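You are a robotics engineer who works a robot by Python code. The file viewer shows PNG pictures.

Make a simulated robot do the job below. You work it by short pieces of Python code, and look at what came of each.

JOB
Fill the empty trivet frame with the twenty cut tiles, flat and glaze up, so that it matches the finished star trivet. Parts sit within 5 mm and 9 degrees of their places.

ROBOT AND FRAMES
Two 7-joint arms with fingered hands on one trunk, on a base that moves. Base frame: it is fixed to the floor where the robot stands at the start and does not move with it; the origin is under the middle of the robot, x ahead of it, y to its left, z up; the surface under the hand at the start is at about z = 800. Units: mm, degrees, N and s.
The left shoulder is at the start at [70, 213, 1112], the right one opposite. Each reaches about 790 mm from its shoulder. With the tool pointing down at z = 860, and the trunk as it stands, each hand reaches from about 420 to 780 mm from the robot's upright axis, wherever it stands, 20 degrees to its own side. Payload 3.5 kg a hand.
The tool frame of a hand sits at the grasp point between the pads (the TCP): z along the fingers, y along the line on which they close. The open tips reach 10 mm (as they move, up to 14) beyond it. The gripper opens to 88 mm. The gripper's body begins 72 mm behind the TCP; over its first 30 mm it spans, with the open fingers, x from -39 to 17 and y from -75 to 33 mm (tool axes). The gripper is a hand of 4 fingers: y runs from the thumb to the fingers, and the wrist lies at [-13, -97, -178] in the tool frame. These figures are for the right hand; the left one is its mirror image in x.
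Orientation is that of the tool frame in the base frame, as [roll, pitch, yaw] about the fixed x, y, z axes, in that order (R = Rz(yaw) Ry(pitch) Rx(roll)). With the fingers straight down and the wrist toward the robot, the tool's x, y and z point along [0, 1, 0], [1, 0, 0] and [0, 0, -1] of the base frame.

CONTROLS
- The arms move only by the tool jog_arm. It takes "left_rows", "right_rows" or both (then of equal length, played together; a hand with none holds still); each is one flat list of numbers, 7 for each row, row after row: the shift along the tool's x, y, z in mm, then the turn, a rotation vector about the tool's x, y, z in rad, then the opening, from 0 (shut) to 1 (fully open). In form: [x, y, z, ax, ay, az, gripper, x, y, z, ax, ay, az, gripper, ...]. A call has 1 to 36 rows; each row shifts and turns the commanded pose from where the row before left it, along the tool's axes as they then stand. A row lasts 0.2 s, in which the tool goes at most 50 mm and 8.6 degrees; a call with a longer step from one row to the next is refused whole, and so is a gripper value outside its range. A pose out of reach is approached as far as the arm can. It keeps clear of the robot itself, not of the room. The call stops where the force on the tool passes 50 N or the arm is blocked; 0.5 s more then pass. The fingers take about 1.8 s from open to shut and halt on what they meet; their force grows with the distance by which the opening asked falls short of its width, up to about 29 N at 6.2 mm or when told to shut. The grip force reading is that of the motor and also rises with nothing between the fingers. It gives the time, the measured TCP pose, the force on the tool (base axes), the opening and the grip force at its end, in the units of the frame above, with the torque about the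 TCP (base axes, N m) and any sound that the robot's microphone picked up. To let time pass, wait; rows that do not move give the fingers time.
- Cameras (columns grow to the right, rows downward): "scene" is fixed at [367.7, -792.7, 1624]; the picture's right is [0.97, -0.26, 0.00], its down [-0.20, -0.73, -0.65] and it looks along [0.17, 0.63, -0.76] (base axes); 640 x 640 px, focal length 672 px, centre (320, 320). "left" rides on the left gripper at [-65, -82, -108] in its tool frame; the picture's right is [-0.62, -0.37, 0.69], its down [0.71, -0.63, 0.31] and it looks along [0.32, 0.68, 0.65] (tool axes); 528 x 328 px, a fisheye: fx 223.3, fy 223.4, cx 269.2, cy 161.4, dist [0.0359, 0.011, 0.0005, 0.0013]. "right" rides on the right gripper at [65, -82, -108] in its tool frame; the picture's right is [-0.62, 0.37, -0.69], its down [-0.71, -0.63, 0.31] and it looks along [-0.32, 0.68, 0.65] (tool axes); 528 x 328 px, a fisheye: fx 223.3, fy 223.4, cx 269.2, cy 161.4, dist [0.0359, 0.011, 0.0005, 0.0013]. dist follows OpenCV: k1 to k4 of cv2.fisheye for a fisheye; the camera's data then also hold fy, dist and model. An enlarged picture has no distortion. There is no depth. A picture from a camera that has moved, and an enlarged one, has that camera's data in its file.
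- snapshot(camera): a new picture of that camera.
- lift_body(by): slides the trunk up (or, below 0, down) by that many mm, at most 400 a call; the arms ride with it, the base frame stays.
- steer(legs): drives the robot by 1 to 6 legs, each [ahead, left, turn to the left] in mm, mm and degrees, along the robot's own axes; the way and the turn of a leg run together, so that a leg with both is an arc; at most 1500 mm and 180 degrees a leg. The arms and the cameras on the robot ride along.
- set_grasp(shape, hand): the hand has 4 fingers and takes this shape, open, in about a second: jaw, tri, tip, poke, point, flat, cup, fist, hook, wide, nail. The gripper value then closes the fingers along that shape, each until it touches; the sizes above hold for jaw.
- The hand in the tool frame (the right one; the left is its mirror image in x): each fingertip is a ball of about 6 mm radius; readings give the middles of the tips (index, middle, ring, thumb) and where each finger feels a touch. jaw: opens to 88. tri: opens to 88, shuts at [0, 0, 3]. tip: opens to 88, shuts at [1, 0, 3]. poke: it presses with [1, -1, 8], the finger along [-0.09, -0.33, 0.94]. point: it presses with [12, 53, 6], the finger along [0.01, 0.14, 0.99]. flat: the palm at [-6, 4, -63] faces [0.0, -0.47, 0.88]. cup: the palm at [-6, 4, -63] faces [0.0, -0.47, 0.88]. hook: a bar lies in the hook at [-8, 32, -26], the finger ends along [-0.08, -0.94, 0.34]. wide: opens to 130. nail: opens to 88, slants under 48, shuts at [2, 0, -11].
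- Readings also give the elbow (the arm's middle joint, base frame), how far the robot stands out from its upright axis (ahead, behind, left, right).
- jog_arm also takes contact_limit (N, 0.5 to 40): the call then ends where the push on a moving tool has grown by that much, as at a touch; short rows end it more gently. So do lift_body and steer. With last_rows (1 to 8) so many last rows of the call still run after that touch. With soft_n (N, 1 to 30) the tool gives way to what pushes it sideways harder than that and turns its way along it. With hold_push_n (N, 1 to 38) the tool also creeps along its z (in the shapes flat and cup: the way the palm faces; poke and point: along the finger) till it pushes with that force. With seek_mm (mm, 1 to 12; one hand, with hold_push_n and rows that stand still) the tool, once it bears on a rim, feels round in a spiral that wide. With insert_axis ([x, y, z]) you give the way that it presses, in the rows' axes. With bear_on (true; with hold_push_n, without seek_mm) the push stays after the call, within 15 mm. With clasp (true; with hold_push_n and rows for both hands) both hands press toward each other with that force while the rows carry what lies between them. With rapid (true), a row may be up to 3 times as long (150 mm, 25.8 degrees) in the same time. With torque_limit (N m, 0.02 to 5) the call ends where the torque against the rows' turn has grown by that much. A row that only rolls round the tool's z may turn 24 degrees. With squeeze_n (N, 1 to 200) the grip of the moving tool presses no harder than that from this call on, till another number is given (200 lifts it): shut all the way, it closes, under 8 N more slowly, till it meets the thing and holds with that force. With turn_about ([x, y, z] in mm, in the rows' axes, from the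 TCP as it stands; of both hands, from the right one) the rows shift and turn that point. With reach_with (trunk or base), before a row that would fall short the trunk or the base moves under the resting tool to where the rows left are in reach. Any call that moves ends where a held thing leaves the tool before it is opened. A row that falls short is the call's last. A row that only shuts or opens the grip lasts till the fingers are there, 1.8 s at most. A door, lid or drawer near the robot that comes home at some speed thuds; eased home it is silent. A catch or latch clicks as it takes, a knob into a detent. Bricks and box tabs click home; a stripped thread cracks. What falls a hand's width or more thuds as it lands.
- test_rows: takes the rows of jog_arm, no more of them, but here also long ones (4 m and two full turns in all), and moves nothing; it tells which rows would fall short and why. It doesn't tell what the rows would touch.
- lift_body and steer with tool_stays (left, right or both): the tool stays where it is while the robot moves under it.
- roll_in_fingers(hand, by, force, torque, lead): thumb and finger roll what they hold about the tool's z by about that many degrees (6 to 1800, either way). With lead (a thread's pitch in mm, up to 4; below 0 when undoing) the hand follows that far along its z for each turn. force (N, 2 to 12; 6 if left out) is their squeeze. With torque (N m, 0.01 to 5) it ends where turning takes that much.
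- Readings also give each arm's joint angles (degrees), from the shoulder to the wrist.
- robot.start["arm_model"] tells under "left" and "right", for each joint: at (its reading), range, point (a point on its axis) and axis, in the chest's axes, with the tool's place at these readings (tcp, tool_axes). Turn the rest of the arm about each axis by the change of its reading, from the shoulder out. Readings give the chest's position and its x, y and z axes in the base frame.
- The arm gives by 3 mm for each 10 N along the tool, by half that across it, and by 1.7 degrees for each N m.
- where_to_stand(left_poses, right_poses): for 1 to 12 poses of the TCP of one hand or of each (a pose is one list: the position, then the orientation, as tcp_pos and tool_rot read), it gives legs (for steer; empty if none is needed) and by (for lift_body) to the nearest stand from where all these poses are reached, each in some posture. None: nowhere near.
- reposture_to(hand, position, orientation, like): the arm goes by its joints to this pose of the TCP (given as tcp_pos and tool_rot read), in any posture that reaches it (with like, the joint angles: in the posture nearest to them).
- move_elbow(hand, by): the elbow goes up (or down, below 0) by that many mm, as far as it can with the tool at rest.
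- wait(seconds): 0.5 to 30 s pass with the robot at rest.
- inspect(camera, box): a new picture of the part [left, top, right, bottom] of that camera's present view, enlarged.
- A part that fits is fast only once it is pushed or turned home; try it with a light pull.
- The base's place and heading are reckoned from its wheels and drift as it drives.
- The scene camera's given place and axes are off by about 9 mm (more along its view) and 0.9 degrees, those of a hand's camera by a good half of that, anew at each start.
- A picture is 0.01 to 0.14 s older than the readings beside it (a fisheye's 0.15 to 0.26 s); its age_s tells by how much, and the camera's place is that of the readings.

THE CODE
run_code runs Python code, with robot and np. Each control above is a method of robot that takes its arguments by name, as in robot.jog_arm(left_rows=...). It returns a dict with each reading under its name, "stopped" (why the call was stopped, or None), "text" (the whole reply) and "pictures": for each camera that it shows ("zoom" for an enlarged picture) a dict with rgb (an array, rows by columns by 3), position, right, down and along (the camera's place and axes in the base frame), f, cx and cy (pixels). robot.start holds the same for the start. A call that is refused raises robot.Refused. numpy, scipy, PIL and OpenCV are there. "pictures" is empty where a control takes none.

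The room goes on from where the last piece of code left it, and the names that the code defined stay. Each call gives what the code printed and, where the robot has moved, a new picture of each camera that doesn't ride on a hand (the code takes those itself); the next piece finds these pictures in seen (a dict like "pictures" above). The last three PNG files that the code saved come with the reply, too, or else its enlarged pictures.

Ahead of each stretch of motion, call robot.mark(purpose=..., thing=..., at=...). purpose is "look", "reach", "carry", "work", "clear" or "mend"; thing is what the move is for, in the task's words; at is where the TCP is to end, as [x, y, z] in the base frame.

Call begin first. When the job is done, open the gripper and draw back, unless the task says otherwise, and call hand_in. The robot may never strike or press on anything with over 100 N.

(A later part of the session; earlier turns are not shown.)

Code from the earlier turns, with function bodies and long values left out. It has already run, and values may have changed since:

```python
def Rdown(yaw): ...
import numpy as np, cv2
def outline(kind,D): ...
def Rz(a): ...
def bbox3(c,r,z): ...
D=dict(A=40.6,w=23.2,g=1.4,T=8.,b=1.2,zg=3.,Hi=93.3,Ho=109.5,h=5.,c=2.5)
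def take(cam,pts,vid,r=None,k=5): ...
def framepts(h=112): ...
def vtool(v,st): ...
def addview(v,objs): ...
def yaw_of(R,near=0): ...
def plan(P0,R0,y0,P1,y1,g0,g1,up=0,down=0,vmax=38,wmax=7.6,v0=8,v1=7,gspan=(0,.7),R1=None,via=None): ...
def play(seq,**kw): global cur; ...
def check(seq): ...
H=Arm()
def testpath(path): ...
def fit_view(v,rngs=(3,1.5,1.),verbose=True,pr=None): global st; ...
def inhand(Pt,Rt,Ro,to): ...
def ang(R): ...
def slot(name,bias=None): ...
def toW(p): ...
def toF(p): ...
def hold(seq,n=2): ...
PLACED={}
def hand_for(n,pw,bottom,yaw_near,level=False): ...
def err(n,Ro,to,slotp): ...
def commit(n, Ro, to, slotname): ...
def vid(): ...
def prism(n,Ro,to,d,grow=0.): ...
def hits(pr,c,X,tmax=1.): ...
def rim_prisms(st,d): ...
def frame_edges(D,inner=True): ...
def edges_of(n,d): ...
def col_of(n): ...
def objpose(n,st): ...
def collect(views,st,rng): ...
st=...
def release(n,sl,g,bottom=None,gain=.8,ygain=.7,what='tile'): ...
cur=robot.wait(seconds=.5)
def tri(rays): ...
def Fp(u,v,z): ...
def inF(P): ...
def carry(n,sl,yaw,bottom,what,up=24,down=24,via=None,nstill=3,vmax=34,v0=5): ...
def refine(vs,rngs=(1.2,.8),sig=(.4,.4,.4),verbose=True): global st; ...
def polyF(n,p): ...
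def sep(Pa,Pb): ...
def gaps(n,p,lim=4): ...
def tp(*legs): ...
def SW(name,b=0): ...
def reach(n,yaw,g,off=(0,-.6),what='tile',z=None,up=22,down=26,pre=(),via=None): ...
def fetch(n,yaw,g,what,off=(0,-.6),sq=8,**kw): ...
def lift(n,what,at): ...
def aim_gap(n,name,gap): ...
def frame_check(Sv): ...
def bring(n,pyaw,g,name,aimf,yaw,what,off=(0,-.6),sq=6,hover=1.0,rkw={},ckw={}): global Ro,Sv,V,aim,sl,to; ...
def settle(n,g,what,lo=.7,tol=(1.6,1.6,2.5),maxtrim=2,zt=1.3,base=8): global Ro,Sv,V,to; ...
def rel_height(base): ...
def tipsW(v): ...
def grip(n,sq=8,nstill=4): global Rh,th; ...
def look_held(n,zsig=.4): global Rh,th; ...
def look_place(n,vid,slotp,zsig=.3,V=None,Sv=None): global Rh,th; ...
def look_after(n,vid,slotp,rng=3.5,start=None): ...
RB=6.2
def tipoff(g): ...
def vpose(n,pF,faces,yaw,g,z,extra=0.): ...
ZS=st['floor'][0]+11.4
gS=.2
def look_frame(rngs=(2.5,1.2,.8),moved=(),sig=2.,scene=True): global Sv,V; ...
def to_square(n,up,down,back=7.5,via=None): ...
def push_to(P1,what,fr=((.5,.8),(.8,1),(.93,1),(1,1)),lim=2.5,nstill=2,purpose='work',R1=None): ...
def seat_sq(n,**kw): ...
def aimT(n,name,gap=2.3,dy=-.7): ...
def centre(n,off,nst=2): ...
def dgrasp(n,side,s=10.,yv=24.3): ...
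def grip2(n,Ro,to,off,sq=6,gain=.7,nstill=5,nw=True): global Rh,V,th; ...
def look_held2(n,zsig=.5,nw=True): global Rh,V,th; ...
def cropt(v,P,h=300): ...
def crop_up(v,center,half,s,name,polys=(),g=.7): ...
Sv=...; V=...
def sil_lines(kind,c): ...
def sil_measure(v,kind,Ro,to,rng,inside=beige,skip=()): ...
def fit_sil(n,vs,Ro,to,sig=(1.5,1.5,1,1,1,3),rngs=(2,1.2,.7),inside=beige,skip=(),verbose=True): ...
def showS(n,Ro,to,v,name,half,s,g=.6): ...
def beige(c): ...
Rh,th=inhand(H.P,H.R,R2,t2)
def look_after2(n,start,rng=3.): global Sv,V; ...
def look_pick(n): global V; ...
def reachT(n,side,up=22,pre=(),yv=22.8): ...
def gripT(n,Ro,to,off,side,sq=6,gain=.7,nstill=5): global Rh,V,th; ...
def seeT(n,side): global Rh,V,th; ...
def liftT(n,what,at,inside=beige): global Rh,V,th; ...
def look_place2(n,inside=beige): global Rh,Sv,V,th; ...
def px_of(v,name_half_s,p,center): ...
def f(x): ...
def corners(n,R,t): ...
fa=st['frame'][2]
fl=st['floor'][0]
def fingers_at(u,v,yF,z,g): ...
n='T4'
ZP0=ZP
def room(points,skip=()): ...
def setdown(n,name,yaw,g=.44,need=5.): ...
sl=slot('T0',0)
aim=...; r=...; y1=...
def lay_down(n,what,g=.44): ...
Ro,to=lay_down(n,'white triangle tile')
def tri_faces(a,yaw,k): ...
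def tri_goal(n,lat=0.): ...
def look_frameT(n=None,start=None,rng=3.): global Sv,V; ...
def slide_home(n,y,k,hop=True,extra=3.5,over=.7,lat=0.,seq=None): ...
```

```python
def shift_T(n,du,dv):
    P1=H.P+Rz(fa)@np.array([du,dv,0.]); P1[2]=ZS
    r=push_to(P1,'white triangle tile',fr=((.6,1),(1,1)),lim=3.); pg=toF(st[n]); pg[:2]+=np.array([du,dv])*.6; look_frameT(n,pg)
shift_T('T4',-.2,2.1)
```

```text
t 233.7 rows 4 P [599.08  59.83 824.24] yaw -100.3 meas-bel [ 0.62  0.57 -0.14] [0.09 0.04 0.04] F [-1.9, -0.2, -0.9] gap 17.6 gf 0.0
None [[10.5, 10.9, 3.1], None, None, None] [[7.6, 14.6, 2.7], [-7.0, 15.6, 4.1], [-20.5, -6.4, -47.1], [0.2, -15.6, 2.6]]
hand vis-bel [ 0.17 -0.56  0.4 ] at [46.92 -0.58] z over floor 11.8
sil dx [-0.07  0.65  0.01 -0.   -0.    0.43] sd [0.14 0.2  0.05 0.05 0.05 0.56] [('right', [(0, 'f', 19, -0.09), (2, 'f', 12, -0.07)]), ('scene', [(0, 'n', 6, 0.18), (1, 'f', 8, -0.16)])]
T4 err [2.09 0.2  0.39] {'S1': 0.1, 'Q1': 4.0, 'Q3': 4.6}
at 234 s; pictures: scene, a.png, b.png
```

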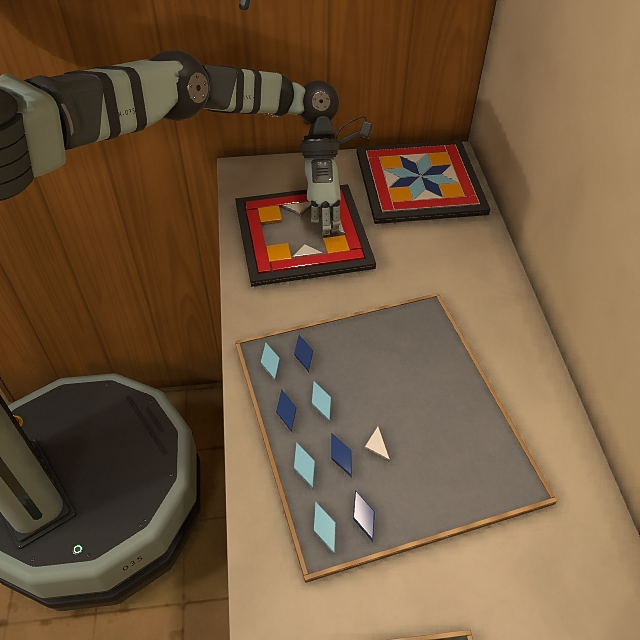

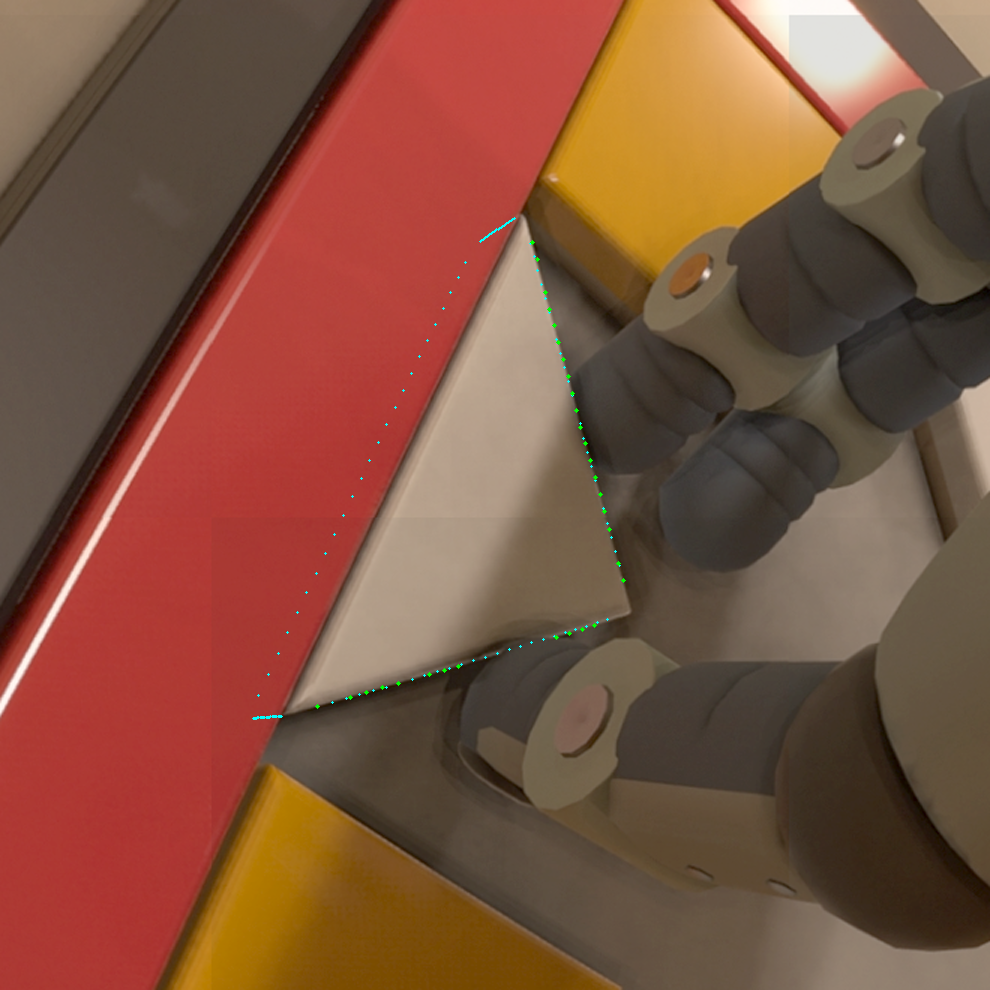

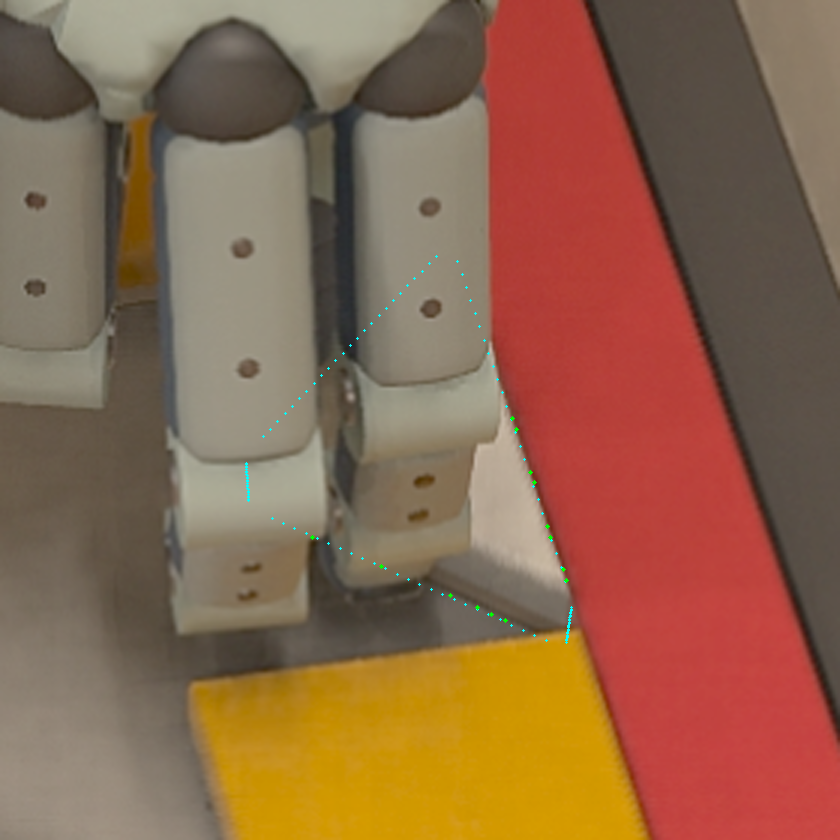

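```python
n='T3'; yaw,off=dgrasp(n,1,yv=22.8); G=np.r_[st[n][:2],0]-Rdown(yaw)@np.r_[off,0]
print(tp((G,yaw),(Fp(-5,3,0),132))[:200])
def backoff(a=2.5):
    b=(Fp(0,0,0)-H.P)*[1,1,0]; b/=np.linalg.norm(b); return [(H.P+b*a+[0,0,3],H.R,H.g),(H.P+b*(a+1)+[0,0,11],H.R,H.g)]
Ro,to,e,off=reachT(n,1,pre=backoff(),up=14)
showS(n,Ro,to,V,'a.png',330,1.5)
```

```text
every row is in reach
t 239.2 rows 24 P [ 550.36 -384.59  819.4 ] yaw -60.4 meas-bel [2.04 0.29 1.4 ] [ 0.04  0.14 -0.05] F [0.0, 0.5, 0.0] gap 52.2 gf 0.1
touch None
vis-bel [ 0.26 -1.4   1.26] points 70
sil dx [ 0.52 -0.24 -0.02  0.06 -0.03  0.04] sd [0.08 0.24 0.15 0.29 0.29 0.3 ] [('right', [(0, 'f', 21, 0.03), (1, 'f', 30, 0.03), (2, 'n', 14, 0.12), (3, 'v', 1, -0.72), (4, 'v', 3, -0.04)])]
moved [ 0.52 -0.24] 0.04 tile in tool [ 6.68 -5.68  3.89] z 820.6648347336752
wanted [ 5.88 -4.81]
at 239 s; pictures: scene, a.png
```

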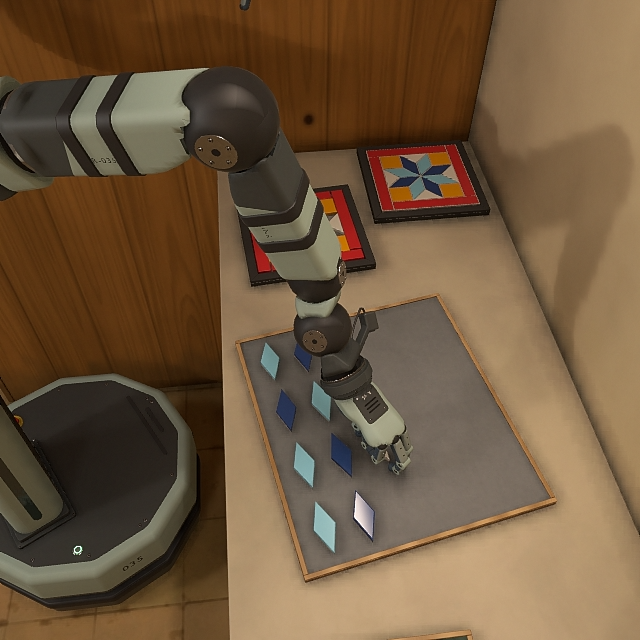

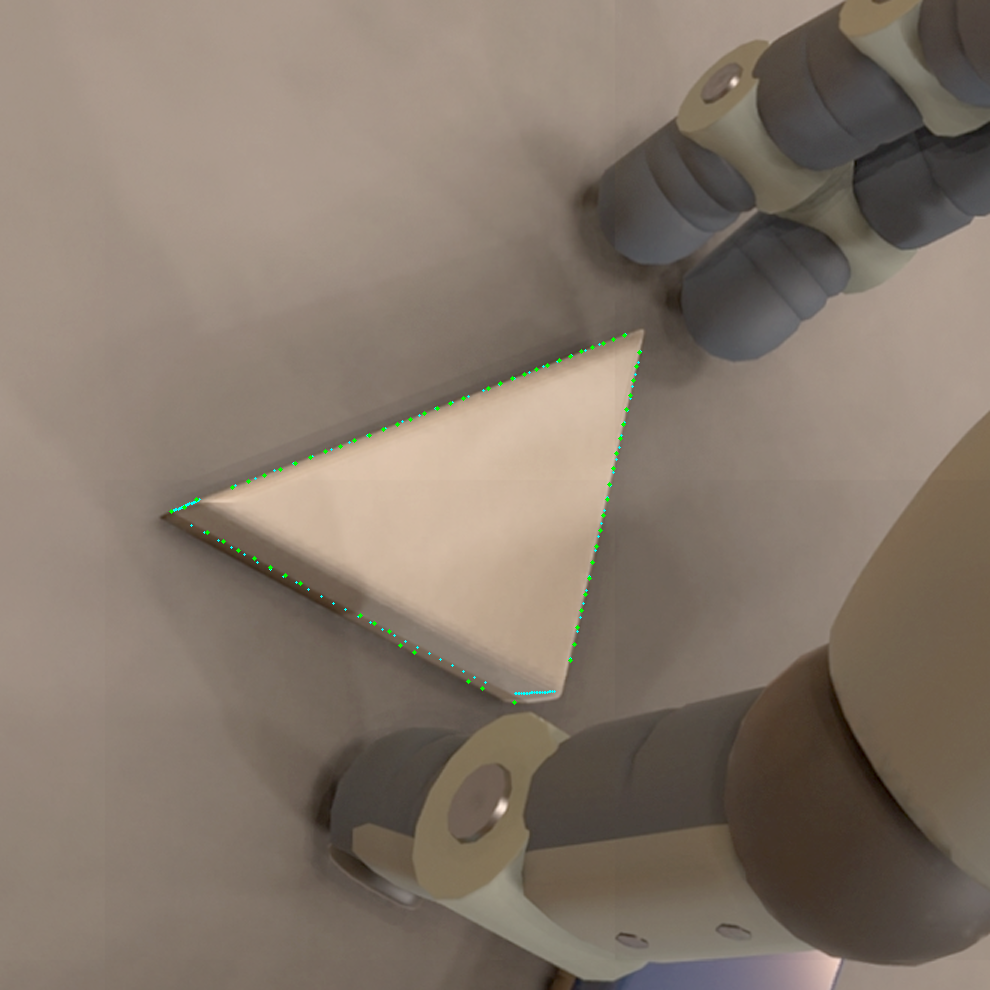

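```python
ZP=817.7
Ro,to=gripT(n,Ro,to,np.array([5.2,-5.2]),1,gain=.8,nstill=6); ZP=ZP0
```

```text
t 241.9 rows 7 P [ 551.45 -385.06  817.7 ] yaw -60.4 meas-bel [1.05 3.26 1.3 ] [0.04 0.14 0.05] F [0.4, 0.3, 1.2] gap 15.6 gf 5.5
tips [[7.6, 8.5, 4.5], [-8.0, 6.1, 4.1], [-21.2, -6.4, -48.5], [0.7, -26.8, 2.8]] touch [[5.5, 8.4, 4.3], [-4.6, 4.5, 4.1], None, [1.1, -22.5, 3.5]] Fmean [0.3, -0.38, 1.42]
vis-bel [0.36 2.49 1.17] points 68
sil dx [-0.05  0.02  0.   -0.05 -0.04  0.05] sd [0.16 0.26 0.15 0.48 0.5  0.7 ] [('right', [(0, 'f', 18, -0.04), (1, 'n', 10, -0.04), (2, 'n', 11, -0.03), (3, 'v', 1, 0.05)])]
IN HAND [ 6.03 -9.64  2.07] turn 243.08 corners [[-10.0, -17.8], [1.8, 18.3], [26.0, -29.6]]
at 242 s; pictures: scene, a.png
```

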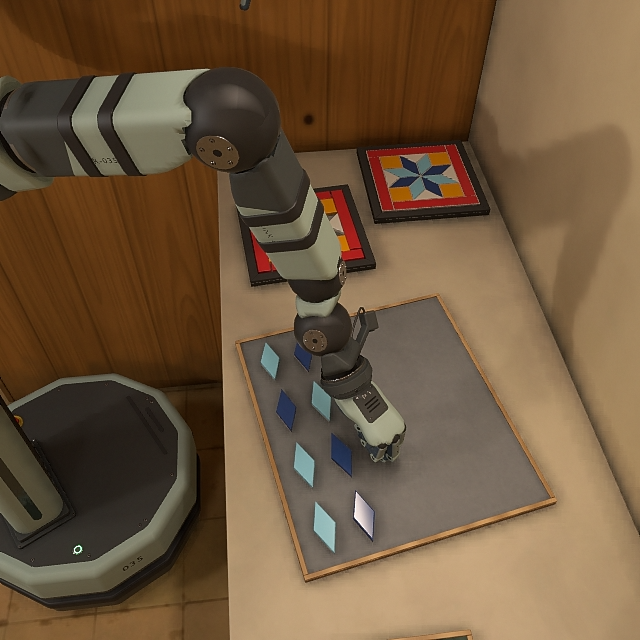

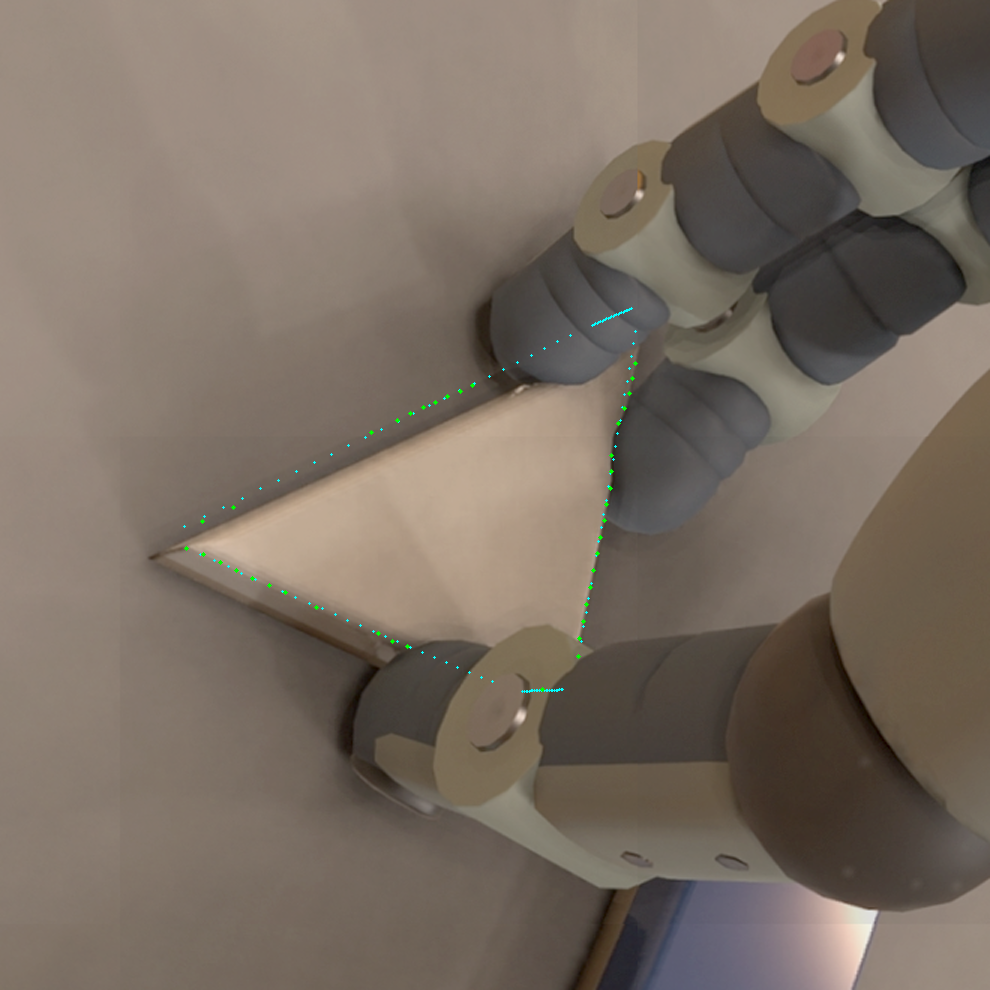

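```python
Pt,Rt=vtool(V,st)
Ro,to=fit_sil(n,[V],Ro,to+Rt@np.array([0,-2.7,0]),sig=(2,2,.3,.5,.5,3),rngs=(1.5,1,.7)); Rh,th=inhand(Pt,Rt,Ro,to); print(th,(ang(Ro)-yaw_of(Rt))%360); showS(n,Ro,to,V,'a.png',330,1.5)
sl=slot('T2',0)
ok=liftT(n,'white triangle tile',Fp(-10,0,824)); print(ok)
```

```text
sil dx [-0.43 -1.01 -0.08  0.14  0.   -1.59] sd [0.12 0.33 0.28 0.47 0.49 0.43] [('right', [(0, 'f', 18, 0.08), (1, 'n', 27, 0.05), (2, 'n', 10, 0.13), (3, 'v', 1, -0.06)])]
[  5.16 -11.68   2.15] 241.48471675355785
t 243.4 rows 7 P [ 551.45 -385.06  828.7 ] yaw -60.4 meas-bel [0.75 2.46 0.9 ] [ 0.04  0.14 -0.05] F [-0.2, -0.6, 1.0] gap 15.5 gf 6.3
[[7.9, 9.8, 4.6], [-6.8, 5.5, 4.4], [-21.2, -4.3, -55.6], [0.7, -26.8, 2.8]] [[4.4, 8.2, 3.5], [-4.4, 4.2, 4.2], None, [0.7, -23.2, 2.8]]
vis-bel [ 0.69  2.02 -0.17]
sil dx [ 0.69 -0.35  0.06 -0.36  0.2  -0.63] sd [0.2  0.5  0.38 1.2  1.29 0.51] [('right', [(0, 'f', 15, -0.05), (1, 'n', 26, -0.05), (2, 'n', 9, -0.34), (3, 'v', 1, -0.12)])]
IN HAND [  5.59 -11.03   2.08] turn 240.85 tilt [-0.27  0.21] clear 9.7
True
at 243 s; pictures: scene, a.png, c.png
```

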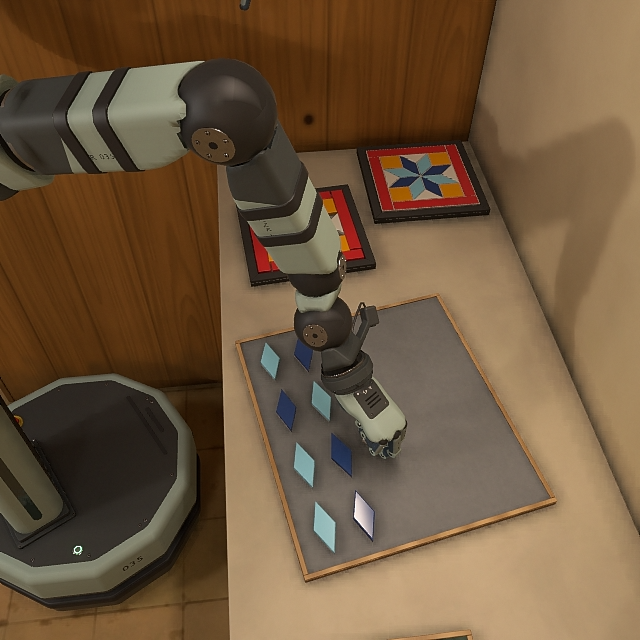

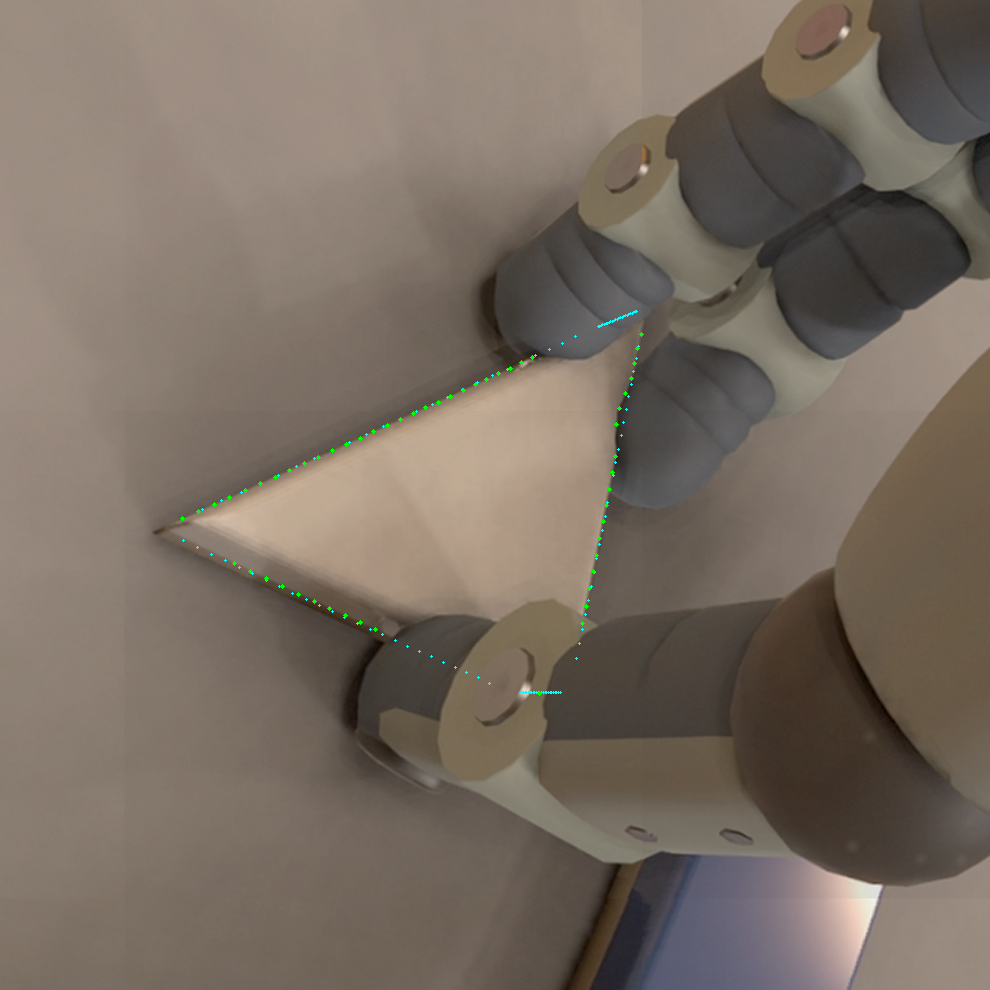

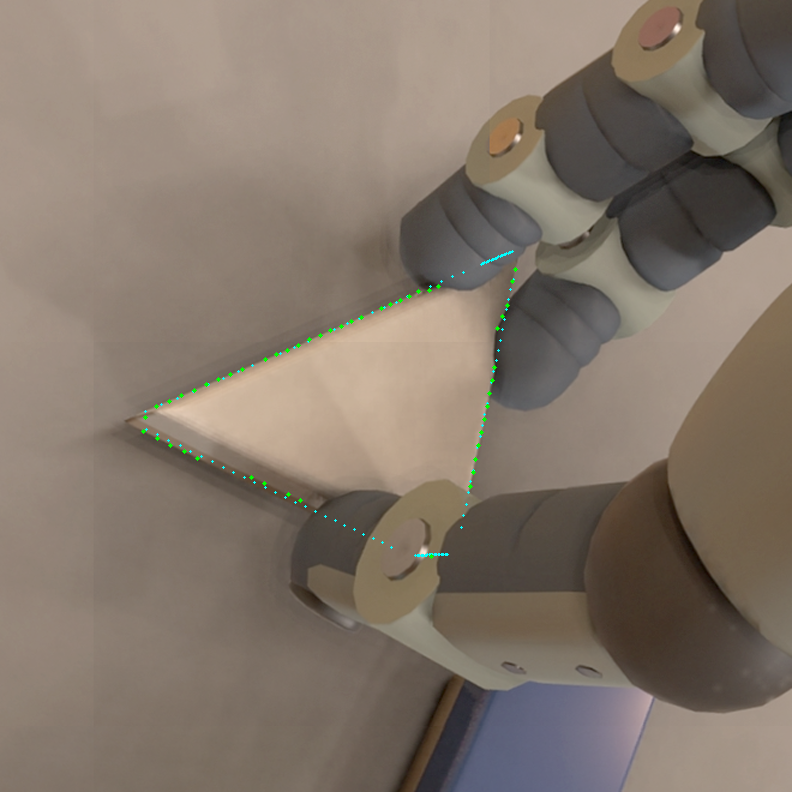

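```python
res_=setdown(n,'T2',116,g=.52,need=4.5); print(res_); aim,y1=res_
r=carry(n,aim,y1,3.5,'white triangle tile',up=16,down=40,vmax=32)
if r and not r['stopped']: Ro,to=look_place2(n); print('room of the open tips %.1f'%(room([inF(H.P+H.R@o) for o in tipoff(.52).values()])-RB))
```

```text
None
Traceback (most recent call last):
  File "code132", line 1, in <module>
    res_=setdown(n,'T2',116,g=.52,need=4.5); print(res_); aim,y1=res_
                                                          ^^^^^^
TypeError: cannot unpack non-iterable NoneType object
at 243 s; pictures: none, as the robot has not moved
```

```python
out=[]
for g in(.46,.52):
  for cu in np.arange(-25,10,1.):
    for cv in np.arange(-12,12,1.):
        p=np.array([cu,cv,0.]); P1,R1,y1=hand_for(n,toW(p),1.,116)
        pts=[inF(P1+R1@o) for gg in(.1,g) for o in tipoff(gg).values()]
        out.append((g,cu,cv,min(room(pts)-RB,min(gaps(n,p,99).values()))))
out=np.array(out)
for g in(.46,.52):
    o=out[out[:,0]==g]
    for cv in(-10,-8,-6,-4,-2,0): 
        q=o[o[:,2]==cv]; b=q[np.argmax(q[:,3])]; ok_=q[q[:,3]>=4.5]; print(g,cv,'best',b[1:],'farthest',ok_[:,1].min() if len(ok_) else None)
```

```text
0.46 -10 best [ -1.  -10.    6.5] farthest -4.0
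0.46 -8 best [ 0.   -8.    6.95] farthest -2.0
0.46 -6 best [ 1.   -6.    6.29] farthest -1.0
0.46 -4 best [ 0.   -4.    5.52] farthest -1.0
0.46 -2 best [-1.   -2.    4.27] farthest None
0.46 0 best [-1.    0.    3.48] farthest None
0.52 -10 best [  0.   -10.     5.68] farthest -1.0
0.52 -8 best [ 2.  -8.   5.8] farthest 0.0
0.52 -6 best [ 1.   -6.    5.18] farthest 1.0
0.52 -4 best [ 1.   -4.    4.17] farthest None
0.52 -2 best [ 0.   -2.    3.47] farthest None
0.52 0 best [-1.    0.    2.77] farthest None
at 243 s; pictures: none, as the robot has not moved
```

```python
aim=np.array([0.,-7.,0.])
r=carry(n,aim,116,4.0,'white triangle tile',up=16,down=42,vmax=32)
if r and not r['stopped']: Ro,to=look_place2(n); print('room of the open tips %.1f'%(room([inF(H.P+H.R@o) for o in tipoff(.46).values()])-RB))
```

```text
t 249.5 rows 30 P [552.2   67.6  826.92] yaw 116.2 meas-bel [-1.3   0.1  -2.72] [-0.4  -0.31 -0.04] F [0.0, -0.1, 0.6] gap 15.0 gf 6.1
touch [[5.7, 7.4, 4.2], [-3.9, 5.3, 3.9], None, [0.8, -21.2, 2.1]] q [100.8, 12.4, -4.2, 69.7, -45.4, -33.0, -82.0] elbow [446.0, -81.9, 1227.2]
sil dx [-0.6   1.12 -0.03 -0.47  0.08 -1.12] sd [0.13 0.36 0.41 0.77 0.89 0.32] [('right', [(0, 'f', 12, 0.02), (1, 'f', 25, 0.01), (2, 'n', 13, 0.06), (3, 'v', 1, -0.23), (4, 'v', 3, -0.03)]), ('scene', [(0, 'f', 7, 0.03), (1, 'n', 24, 0.01)])]
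vis-bel [-0.27  0.24 -1.52] TCP over floor 12.6
 err [-0.94  1.3  -1.14] bottom 2.51 tilt [-0.5  -0.22] in hand [ 5.63 -9.76  2.1 ] turn 239.74 gaps {}
room of the open tips 6.3
at 250 s; pictures: scene, a.png, b.png
```

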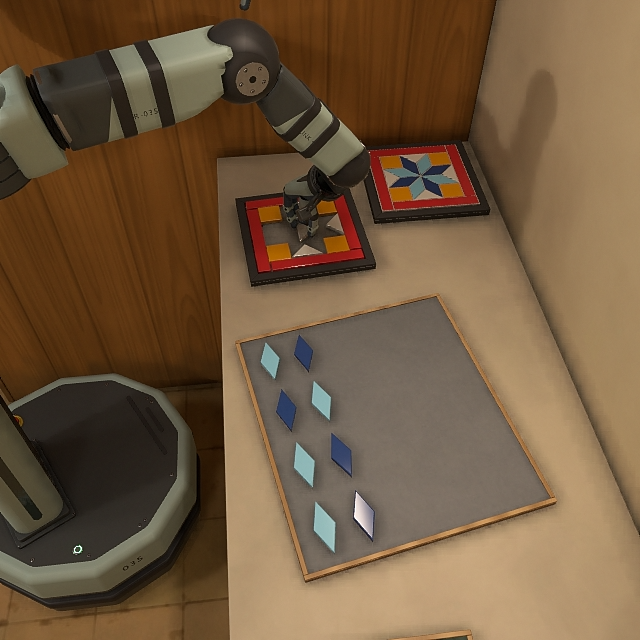

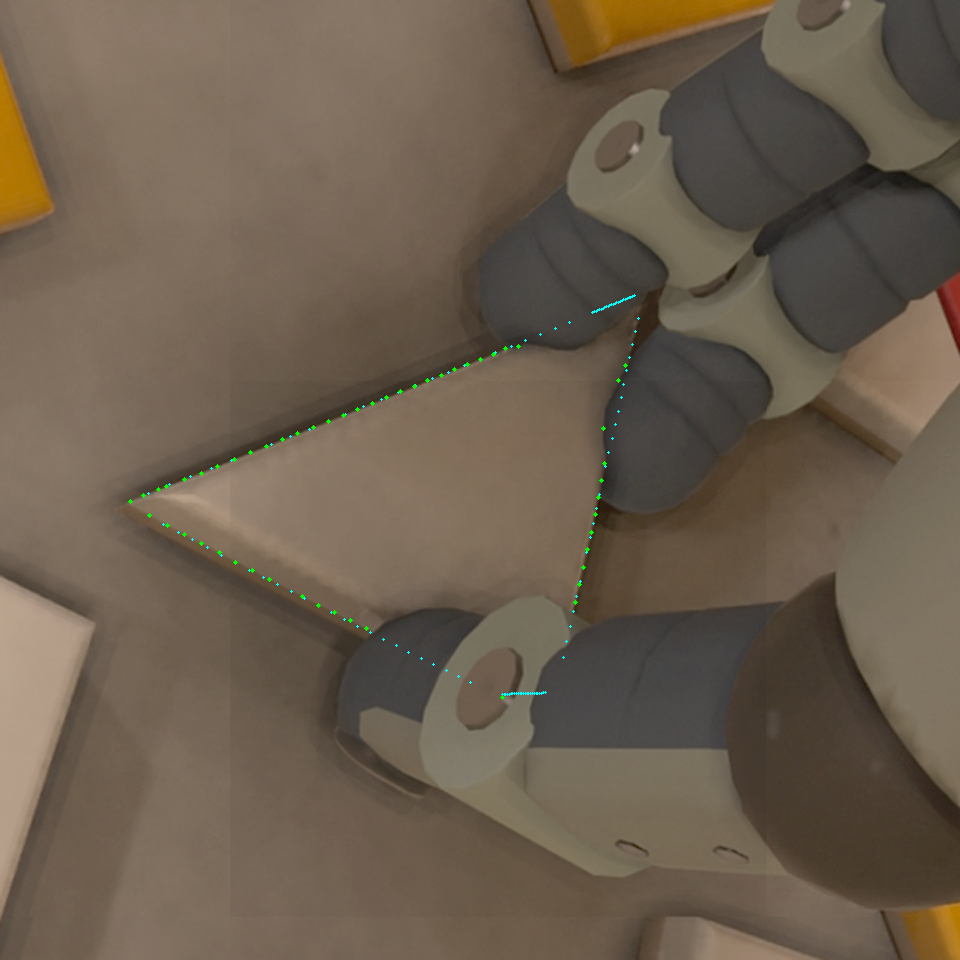

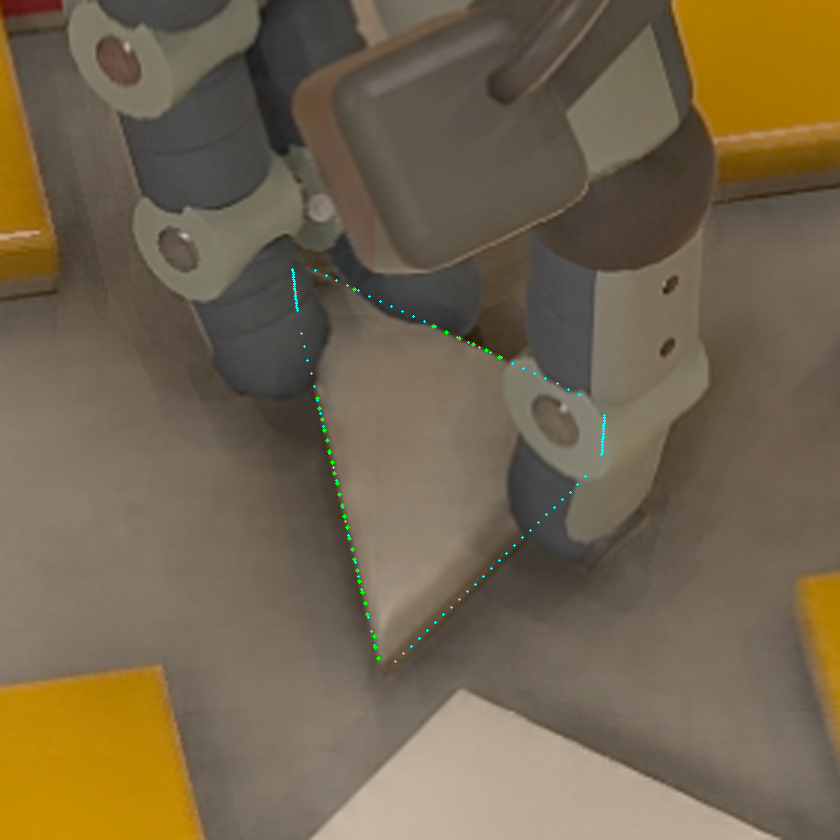

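```python
Ro,to=lay_down(n,'white triangle tile',g=.48)
```

```text
t 250.2 rows 3 P [551.93  67.84 823.84] yaw 116.2 meas-bel [-0.33  1.16  0.06] [-0.09 -0.12 -0.02] F [0.3, 0.4, 0.2] gap 15.0 gf 6.1
t 252.4 rows 2 P [551.93  67.84 823.84] yaw 116.2 meas-bel [-0.33  1.06  0.26] [-0.09 -0.12 -0.02] F [0.9, -0.5, 0.7] gap 43.8 gf 0.0
touch None []
[[7.4, 28.0, 3.2], [-8.0, 27.5, 3.3], [-21.0, -5.6, -46.3], [-0.2, -28.1, 2.9]]
hand vis-bel [ 0.53 -0.26  0.53]
sil dx [-0.63 -0.44 -0.18  2.54  2.64 -4.03] sd [0.44 1.31 1.14 3.35 3.42 2.35] [('right', [(0, 'f', 18, 0.04), (1, 'f', 3, -0.02)]), ('scene', [(0, 'f', 16, -0.01), (1, 'n', 1, -0.01)])]
 FREE fit: err [57.28 -6.17 -5.11] bottom -0.18 tilt [2.62 2.55]
sil dx [-0.53 -0.68 -0.    0.    0.   -5.99] sd [0.22 0.58 0.05 0.05 0.05 1.01] [('right', [(0, 'f', 15, 0.01), (1, 'f', 2, 0.15)]), ('scene', [(0, 'f', 11, 0.01), (1, 'f', 3, -0.07), (3, 'v', 1, -0.08)])]
 FLAT fit: err [57.4  -6.4  -7.13] gaps {} shift on release [-0.49 -0.7  -5.99]
at 252 s; pictures: scene, a.png, b.png
```

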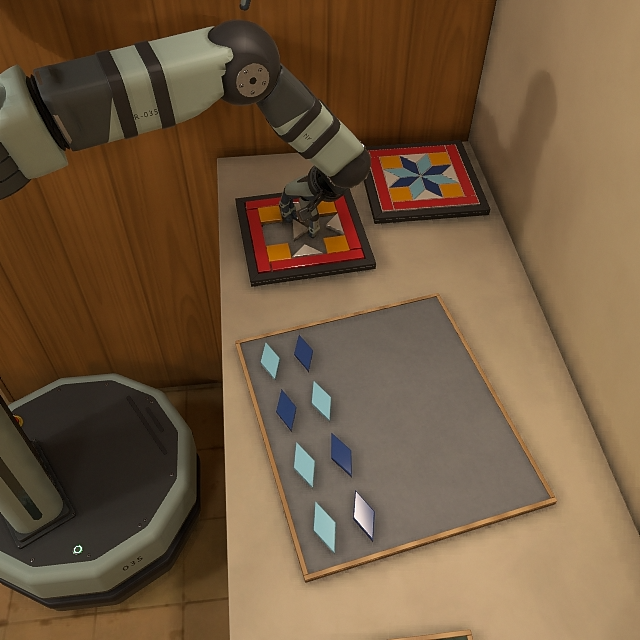

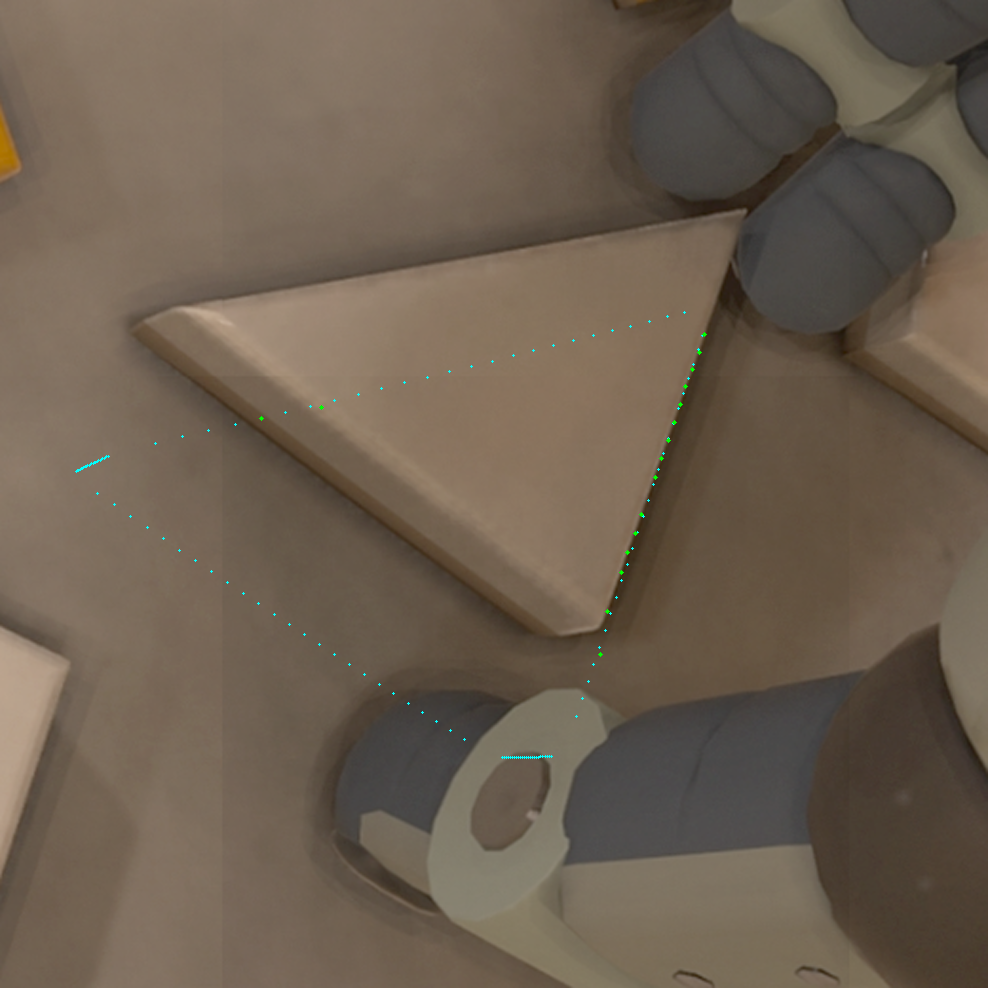

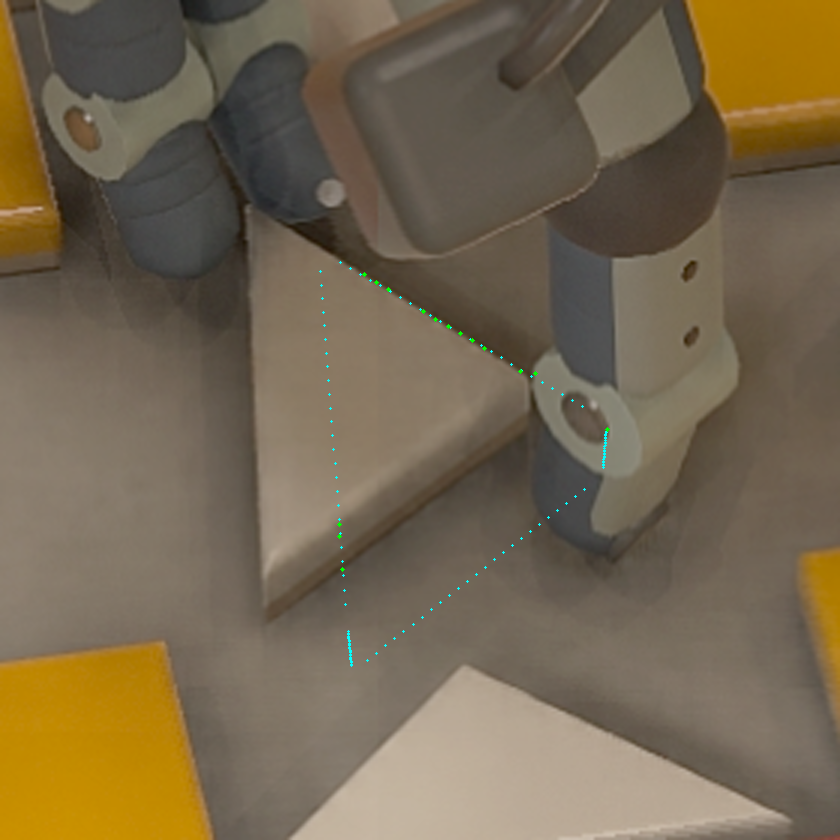

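```python
Ro,to=fit_sil(n,[V,Sv],Rz(-2.5)@Ro,to+H.R@np.array([1.,9.8,0]),sig=(3,3,.05,.05,.05,4),rngs=(3.5,2,1.2,.7))
print(toF(np.r_[to[:2],ang(Ro)]),gaps(n,toF(np.r_[to[:2],ang(Ro)]),20)); showS(n,Ro,to,V,'a.png',300,1.6)
print((np.c_[outline('T',D),np.zeros(3)]@(H.R.T@Ro).T+H.R.T@(to-H.P)).round(1))
commit(n,Ro,to,'T2')
for y in(72,80,88):
    pc=toF(st[n]); pg=tri_goal(n); pc[2]=pg[2]+(pc[2]-pg[2]+180)%360-180
    Pa,ta=vpose(n,pc,tri_faces(pc[2],y,'i'),y,gS,ZS,extra=3.5); Pb,tb=vpose(n,pg,tri_faces(pg[2],y,'i'),y,gS,ZS,extra=-.7)
    print(y,inF(Pa),inF(Pb),ta,tb,'room %.1f %.1f'%(room(ta.values(),[n])-RB,room(tb.values(),[n])-RB),testpath([(Pa,y),(Pb,y)])[:150])
```

```text
sil dx [-0.67  0.06 -0.    0.   -0.    1.49] sd [0.07 0.13 0.05 0.05 0.05 0.26] [('right', [(0, 'f', 21, -0.0), (1, 'f', 31, 0.05), (2, 'n', 19, 0.02), (3, 'v', 2, -0.38), (4, 'v', 2, -0.26)]), ('scene', [(0, 'f', 13, -0.01), (1, 'f', 22, -0.16), (2, 'n', 10, -0.27), (3, 'v', 1, -0.28), (4, 'v', 1, -0.18)])]
[-7.75  1.7  -8.14] {'Q2': 18.5, 'Q4': 10.9, 'T2': 19.5}
[[ -6.  -10.4   3.7]
 [ -0.9  27.2   3.4]
 [ 31.6 -15.5   3.7]]
72 [11.8   0.11] [-47.63  -1.52] {'i': array([ 9. , 16.7]), 'm': array([22.5, 13.1]), 't': array([  7.8, -14.7])} {'i': array([-50.4,  15.1]), 'm': array([-36.9,  11.4]), 't': array([-51.6, -16.3])} room 13.8 8.6 every row is in reach
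80 [12.58  2.67] [-47.46   1.15] {'i': array([ 7.5, 18.7]), 'm': array([21.4, 17. ]), 't': array([ 10.7, -12.5])} {'i': array([-52.5,  17.2]), 'm': array([-38.6,  15.5]), 't': array([-49.4, -14. ])} room 11.0 7.5 every row is in reach
88 [13.56  5.13] [-47.06   3.8 ] {'i': array([ 6.3, 20.3]), 'm': array([20.3, 20.5]), 't': array([ 13.8, -10.2])} {'i': array([-54.3,  19. ]), 'm': array([-40.3,  19.2]), 't': array([-46.8, -11.5])} room 9.1 5.5 every row is in reach
at 252 s; pictures: scene, a.png
```

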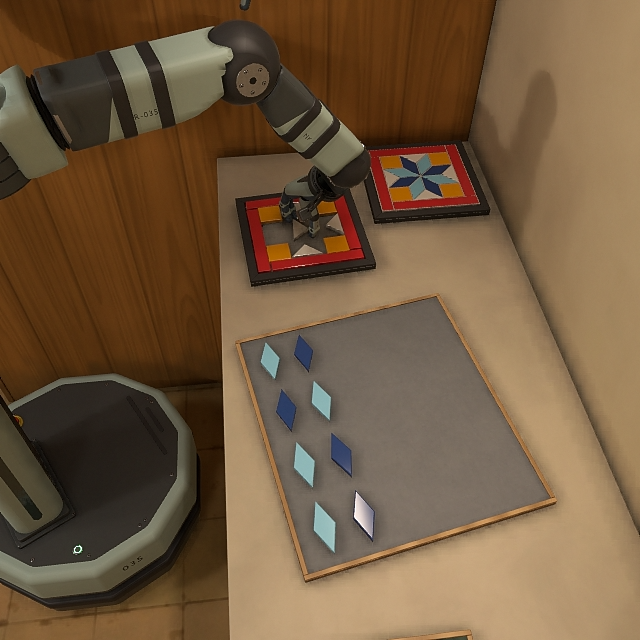

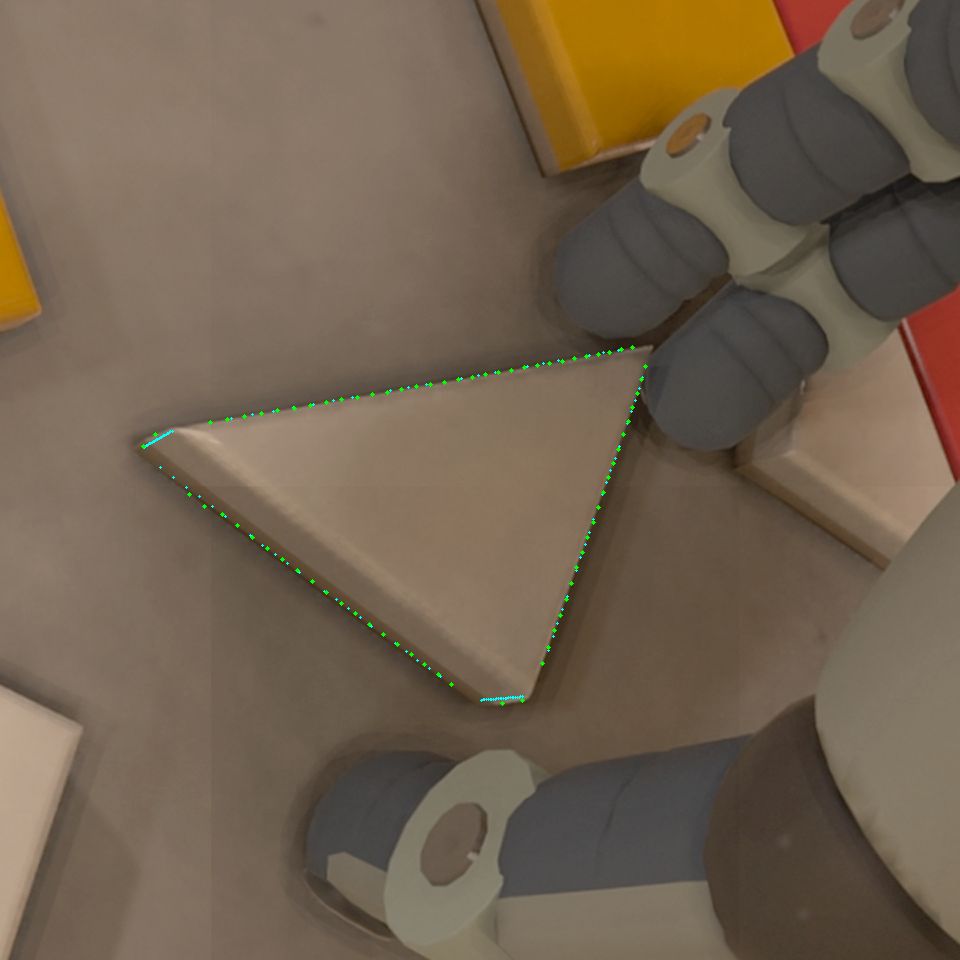

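```python
print(slide_home('T3',76,'i',over=.5))
```

```text
t 254.9 rows 12 P [564.64  63.01 824.24] yaw 76.0 meas-bel [-1.44 -0.01 -0.64] [0.05 0.19 0.  ] F [-0.3, -1.2, -0.5] gap 16.0 gf 0.0
None
hand vis-bel [-0.61 -0.42  0.44] at [11.57  0.95] z over floor 11.8
t 258.1 rows 15 P [505.18  64.44 824.24] yaw 76.0 meas-bel [ 1.72  0.76 -0.64] [0.02 0.1  0.1 ] F [0.5, 0.3, 0.2] gap 17.0 gf 0.0
None None
hand vis-bel [ 1.03  1.18 -0.56] at [-46.32   1.05] z over floor 10.8
sil dx [ 0.08  1.27  0.    0.    0.   -0.08] sd [0.08 0.15 0.05 0.05 0.05 0.33] [('right', [(0, 'f', 18, 0.04), (2, 'f', 17, -0.03)]), ('scene', [(0, 'f', 11, -0.15), (1, 'n', 26, -0.01), (2, 'n', 2, 0.01), (4, 'v', 1, -0.18)])]
T3 err [-2.25  1.27 -0.08] {'S2': -0.0, 'Q2': 2.7, 'Q4': 5.6}
frame shift [-0.04  0.02  0.03] [0.07 0.13 0.06]
True
at 258 s; pictures: scene, a.png, b.png
```

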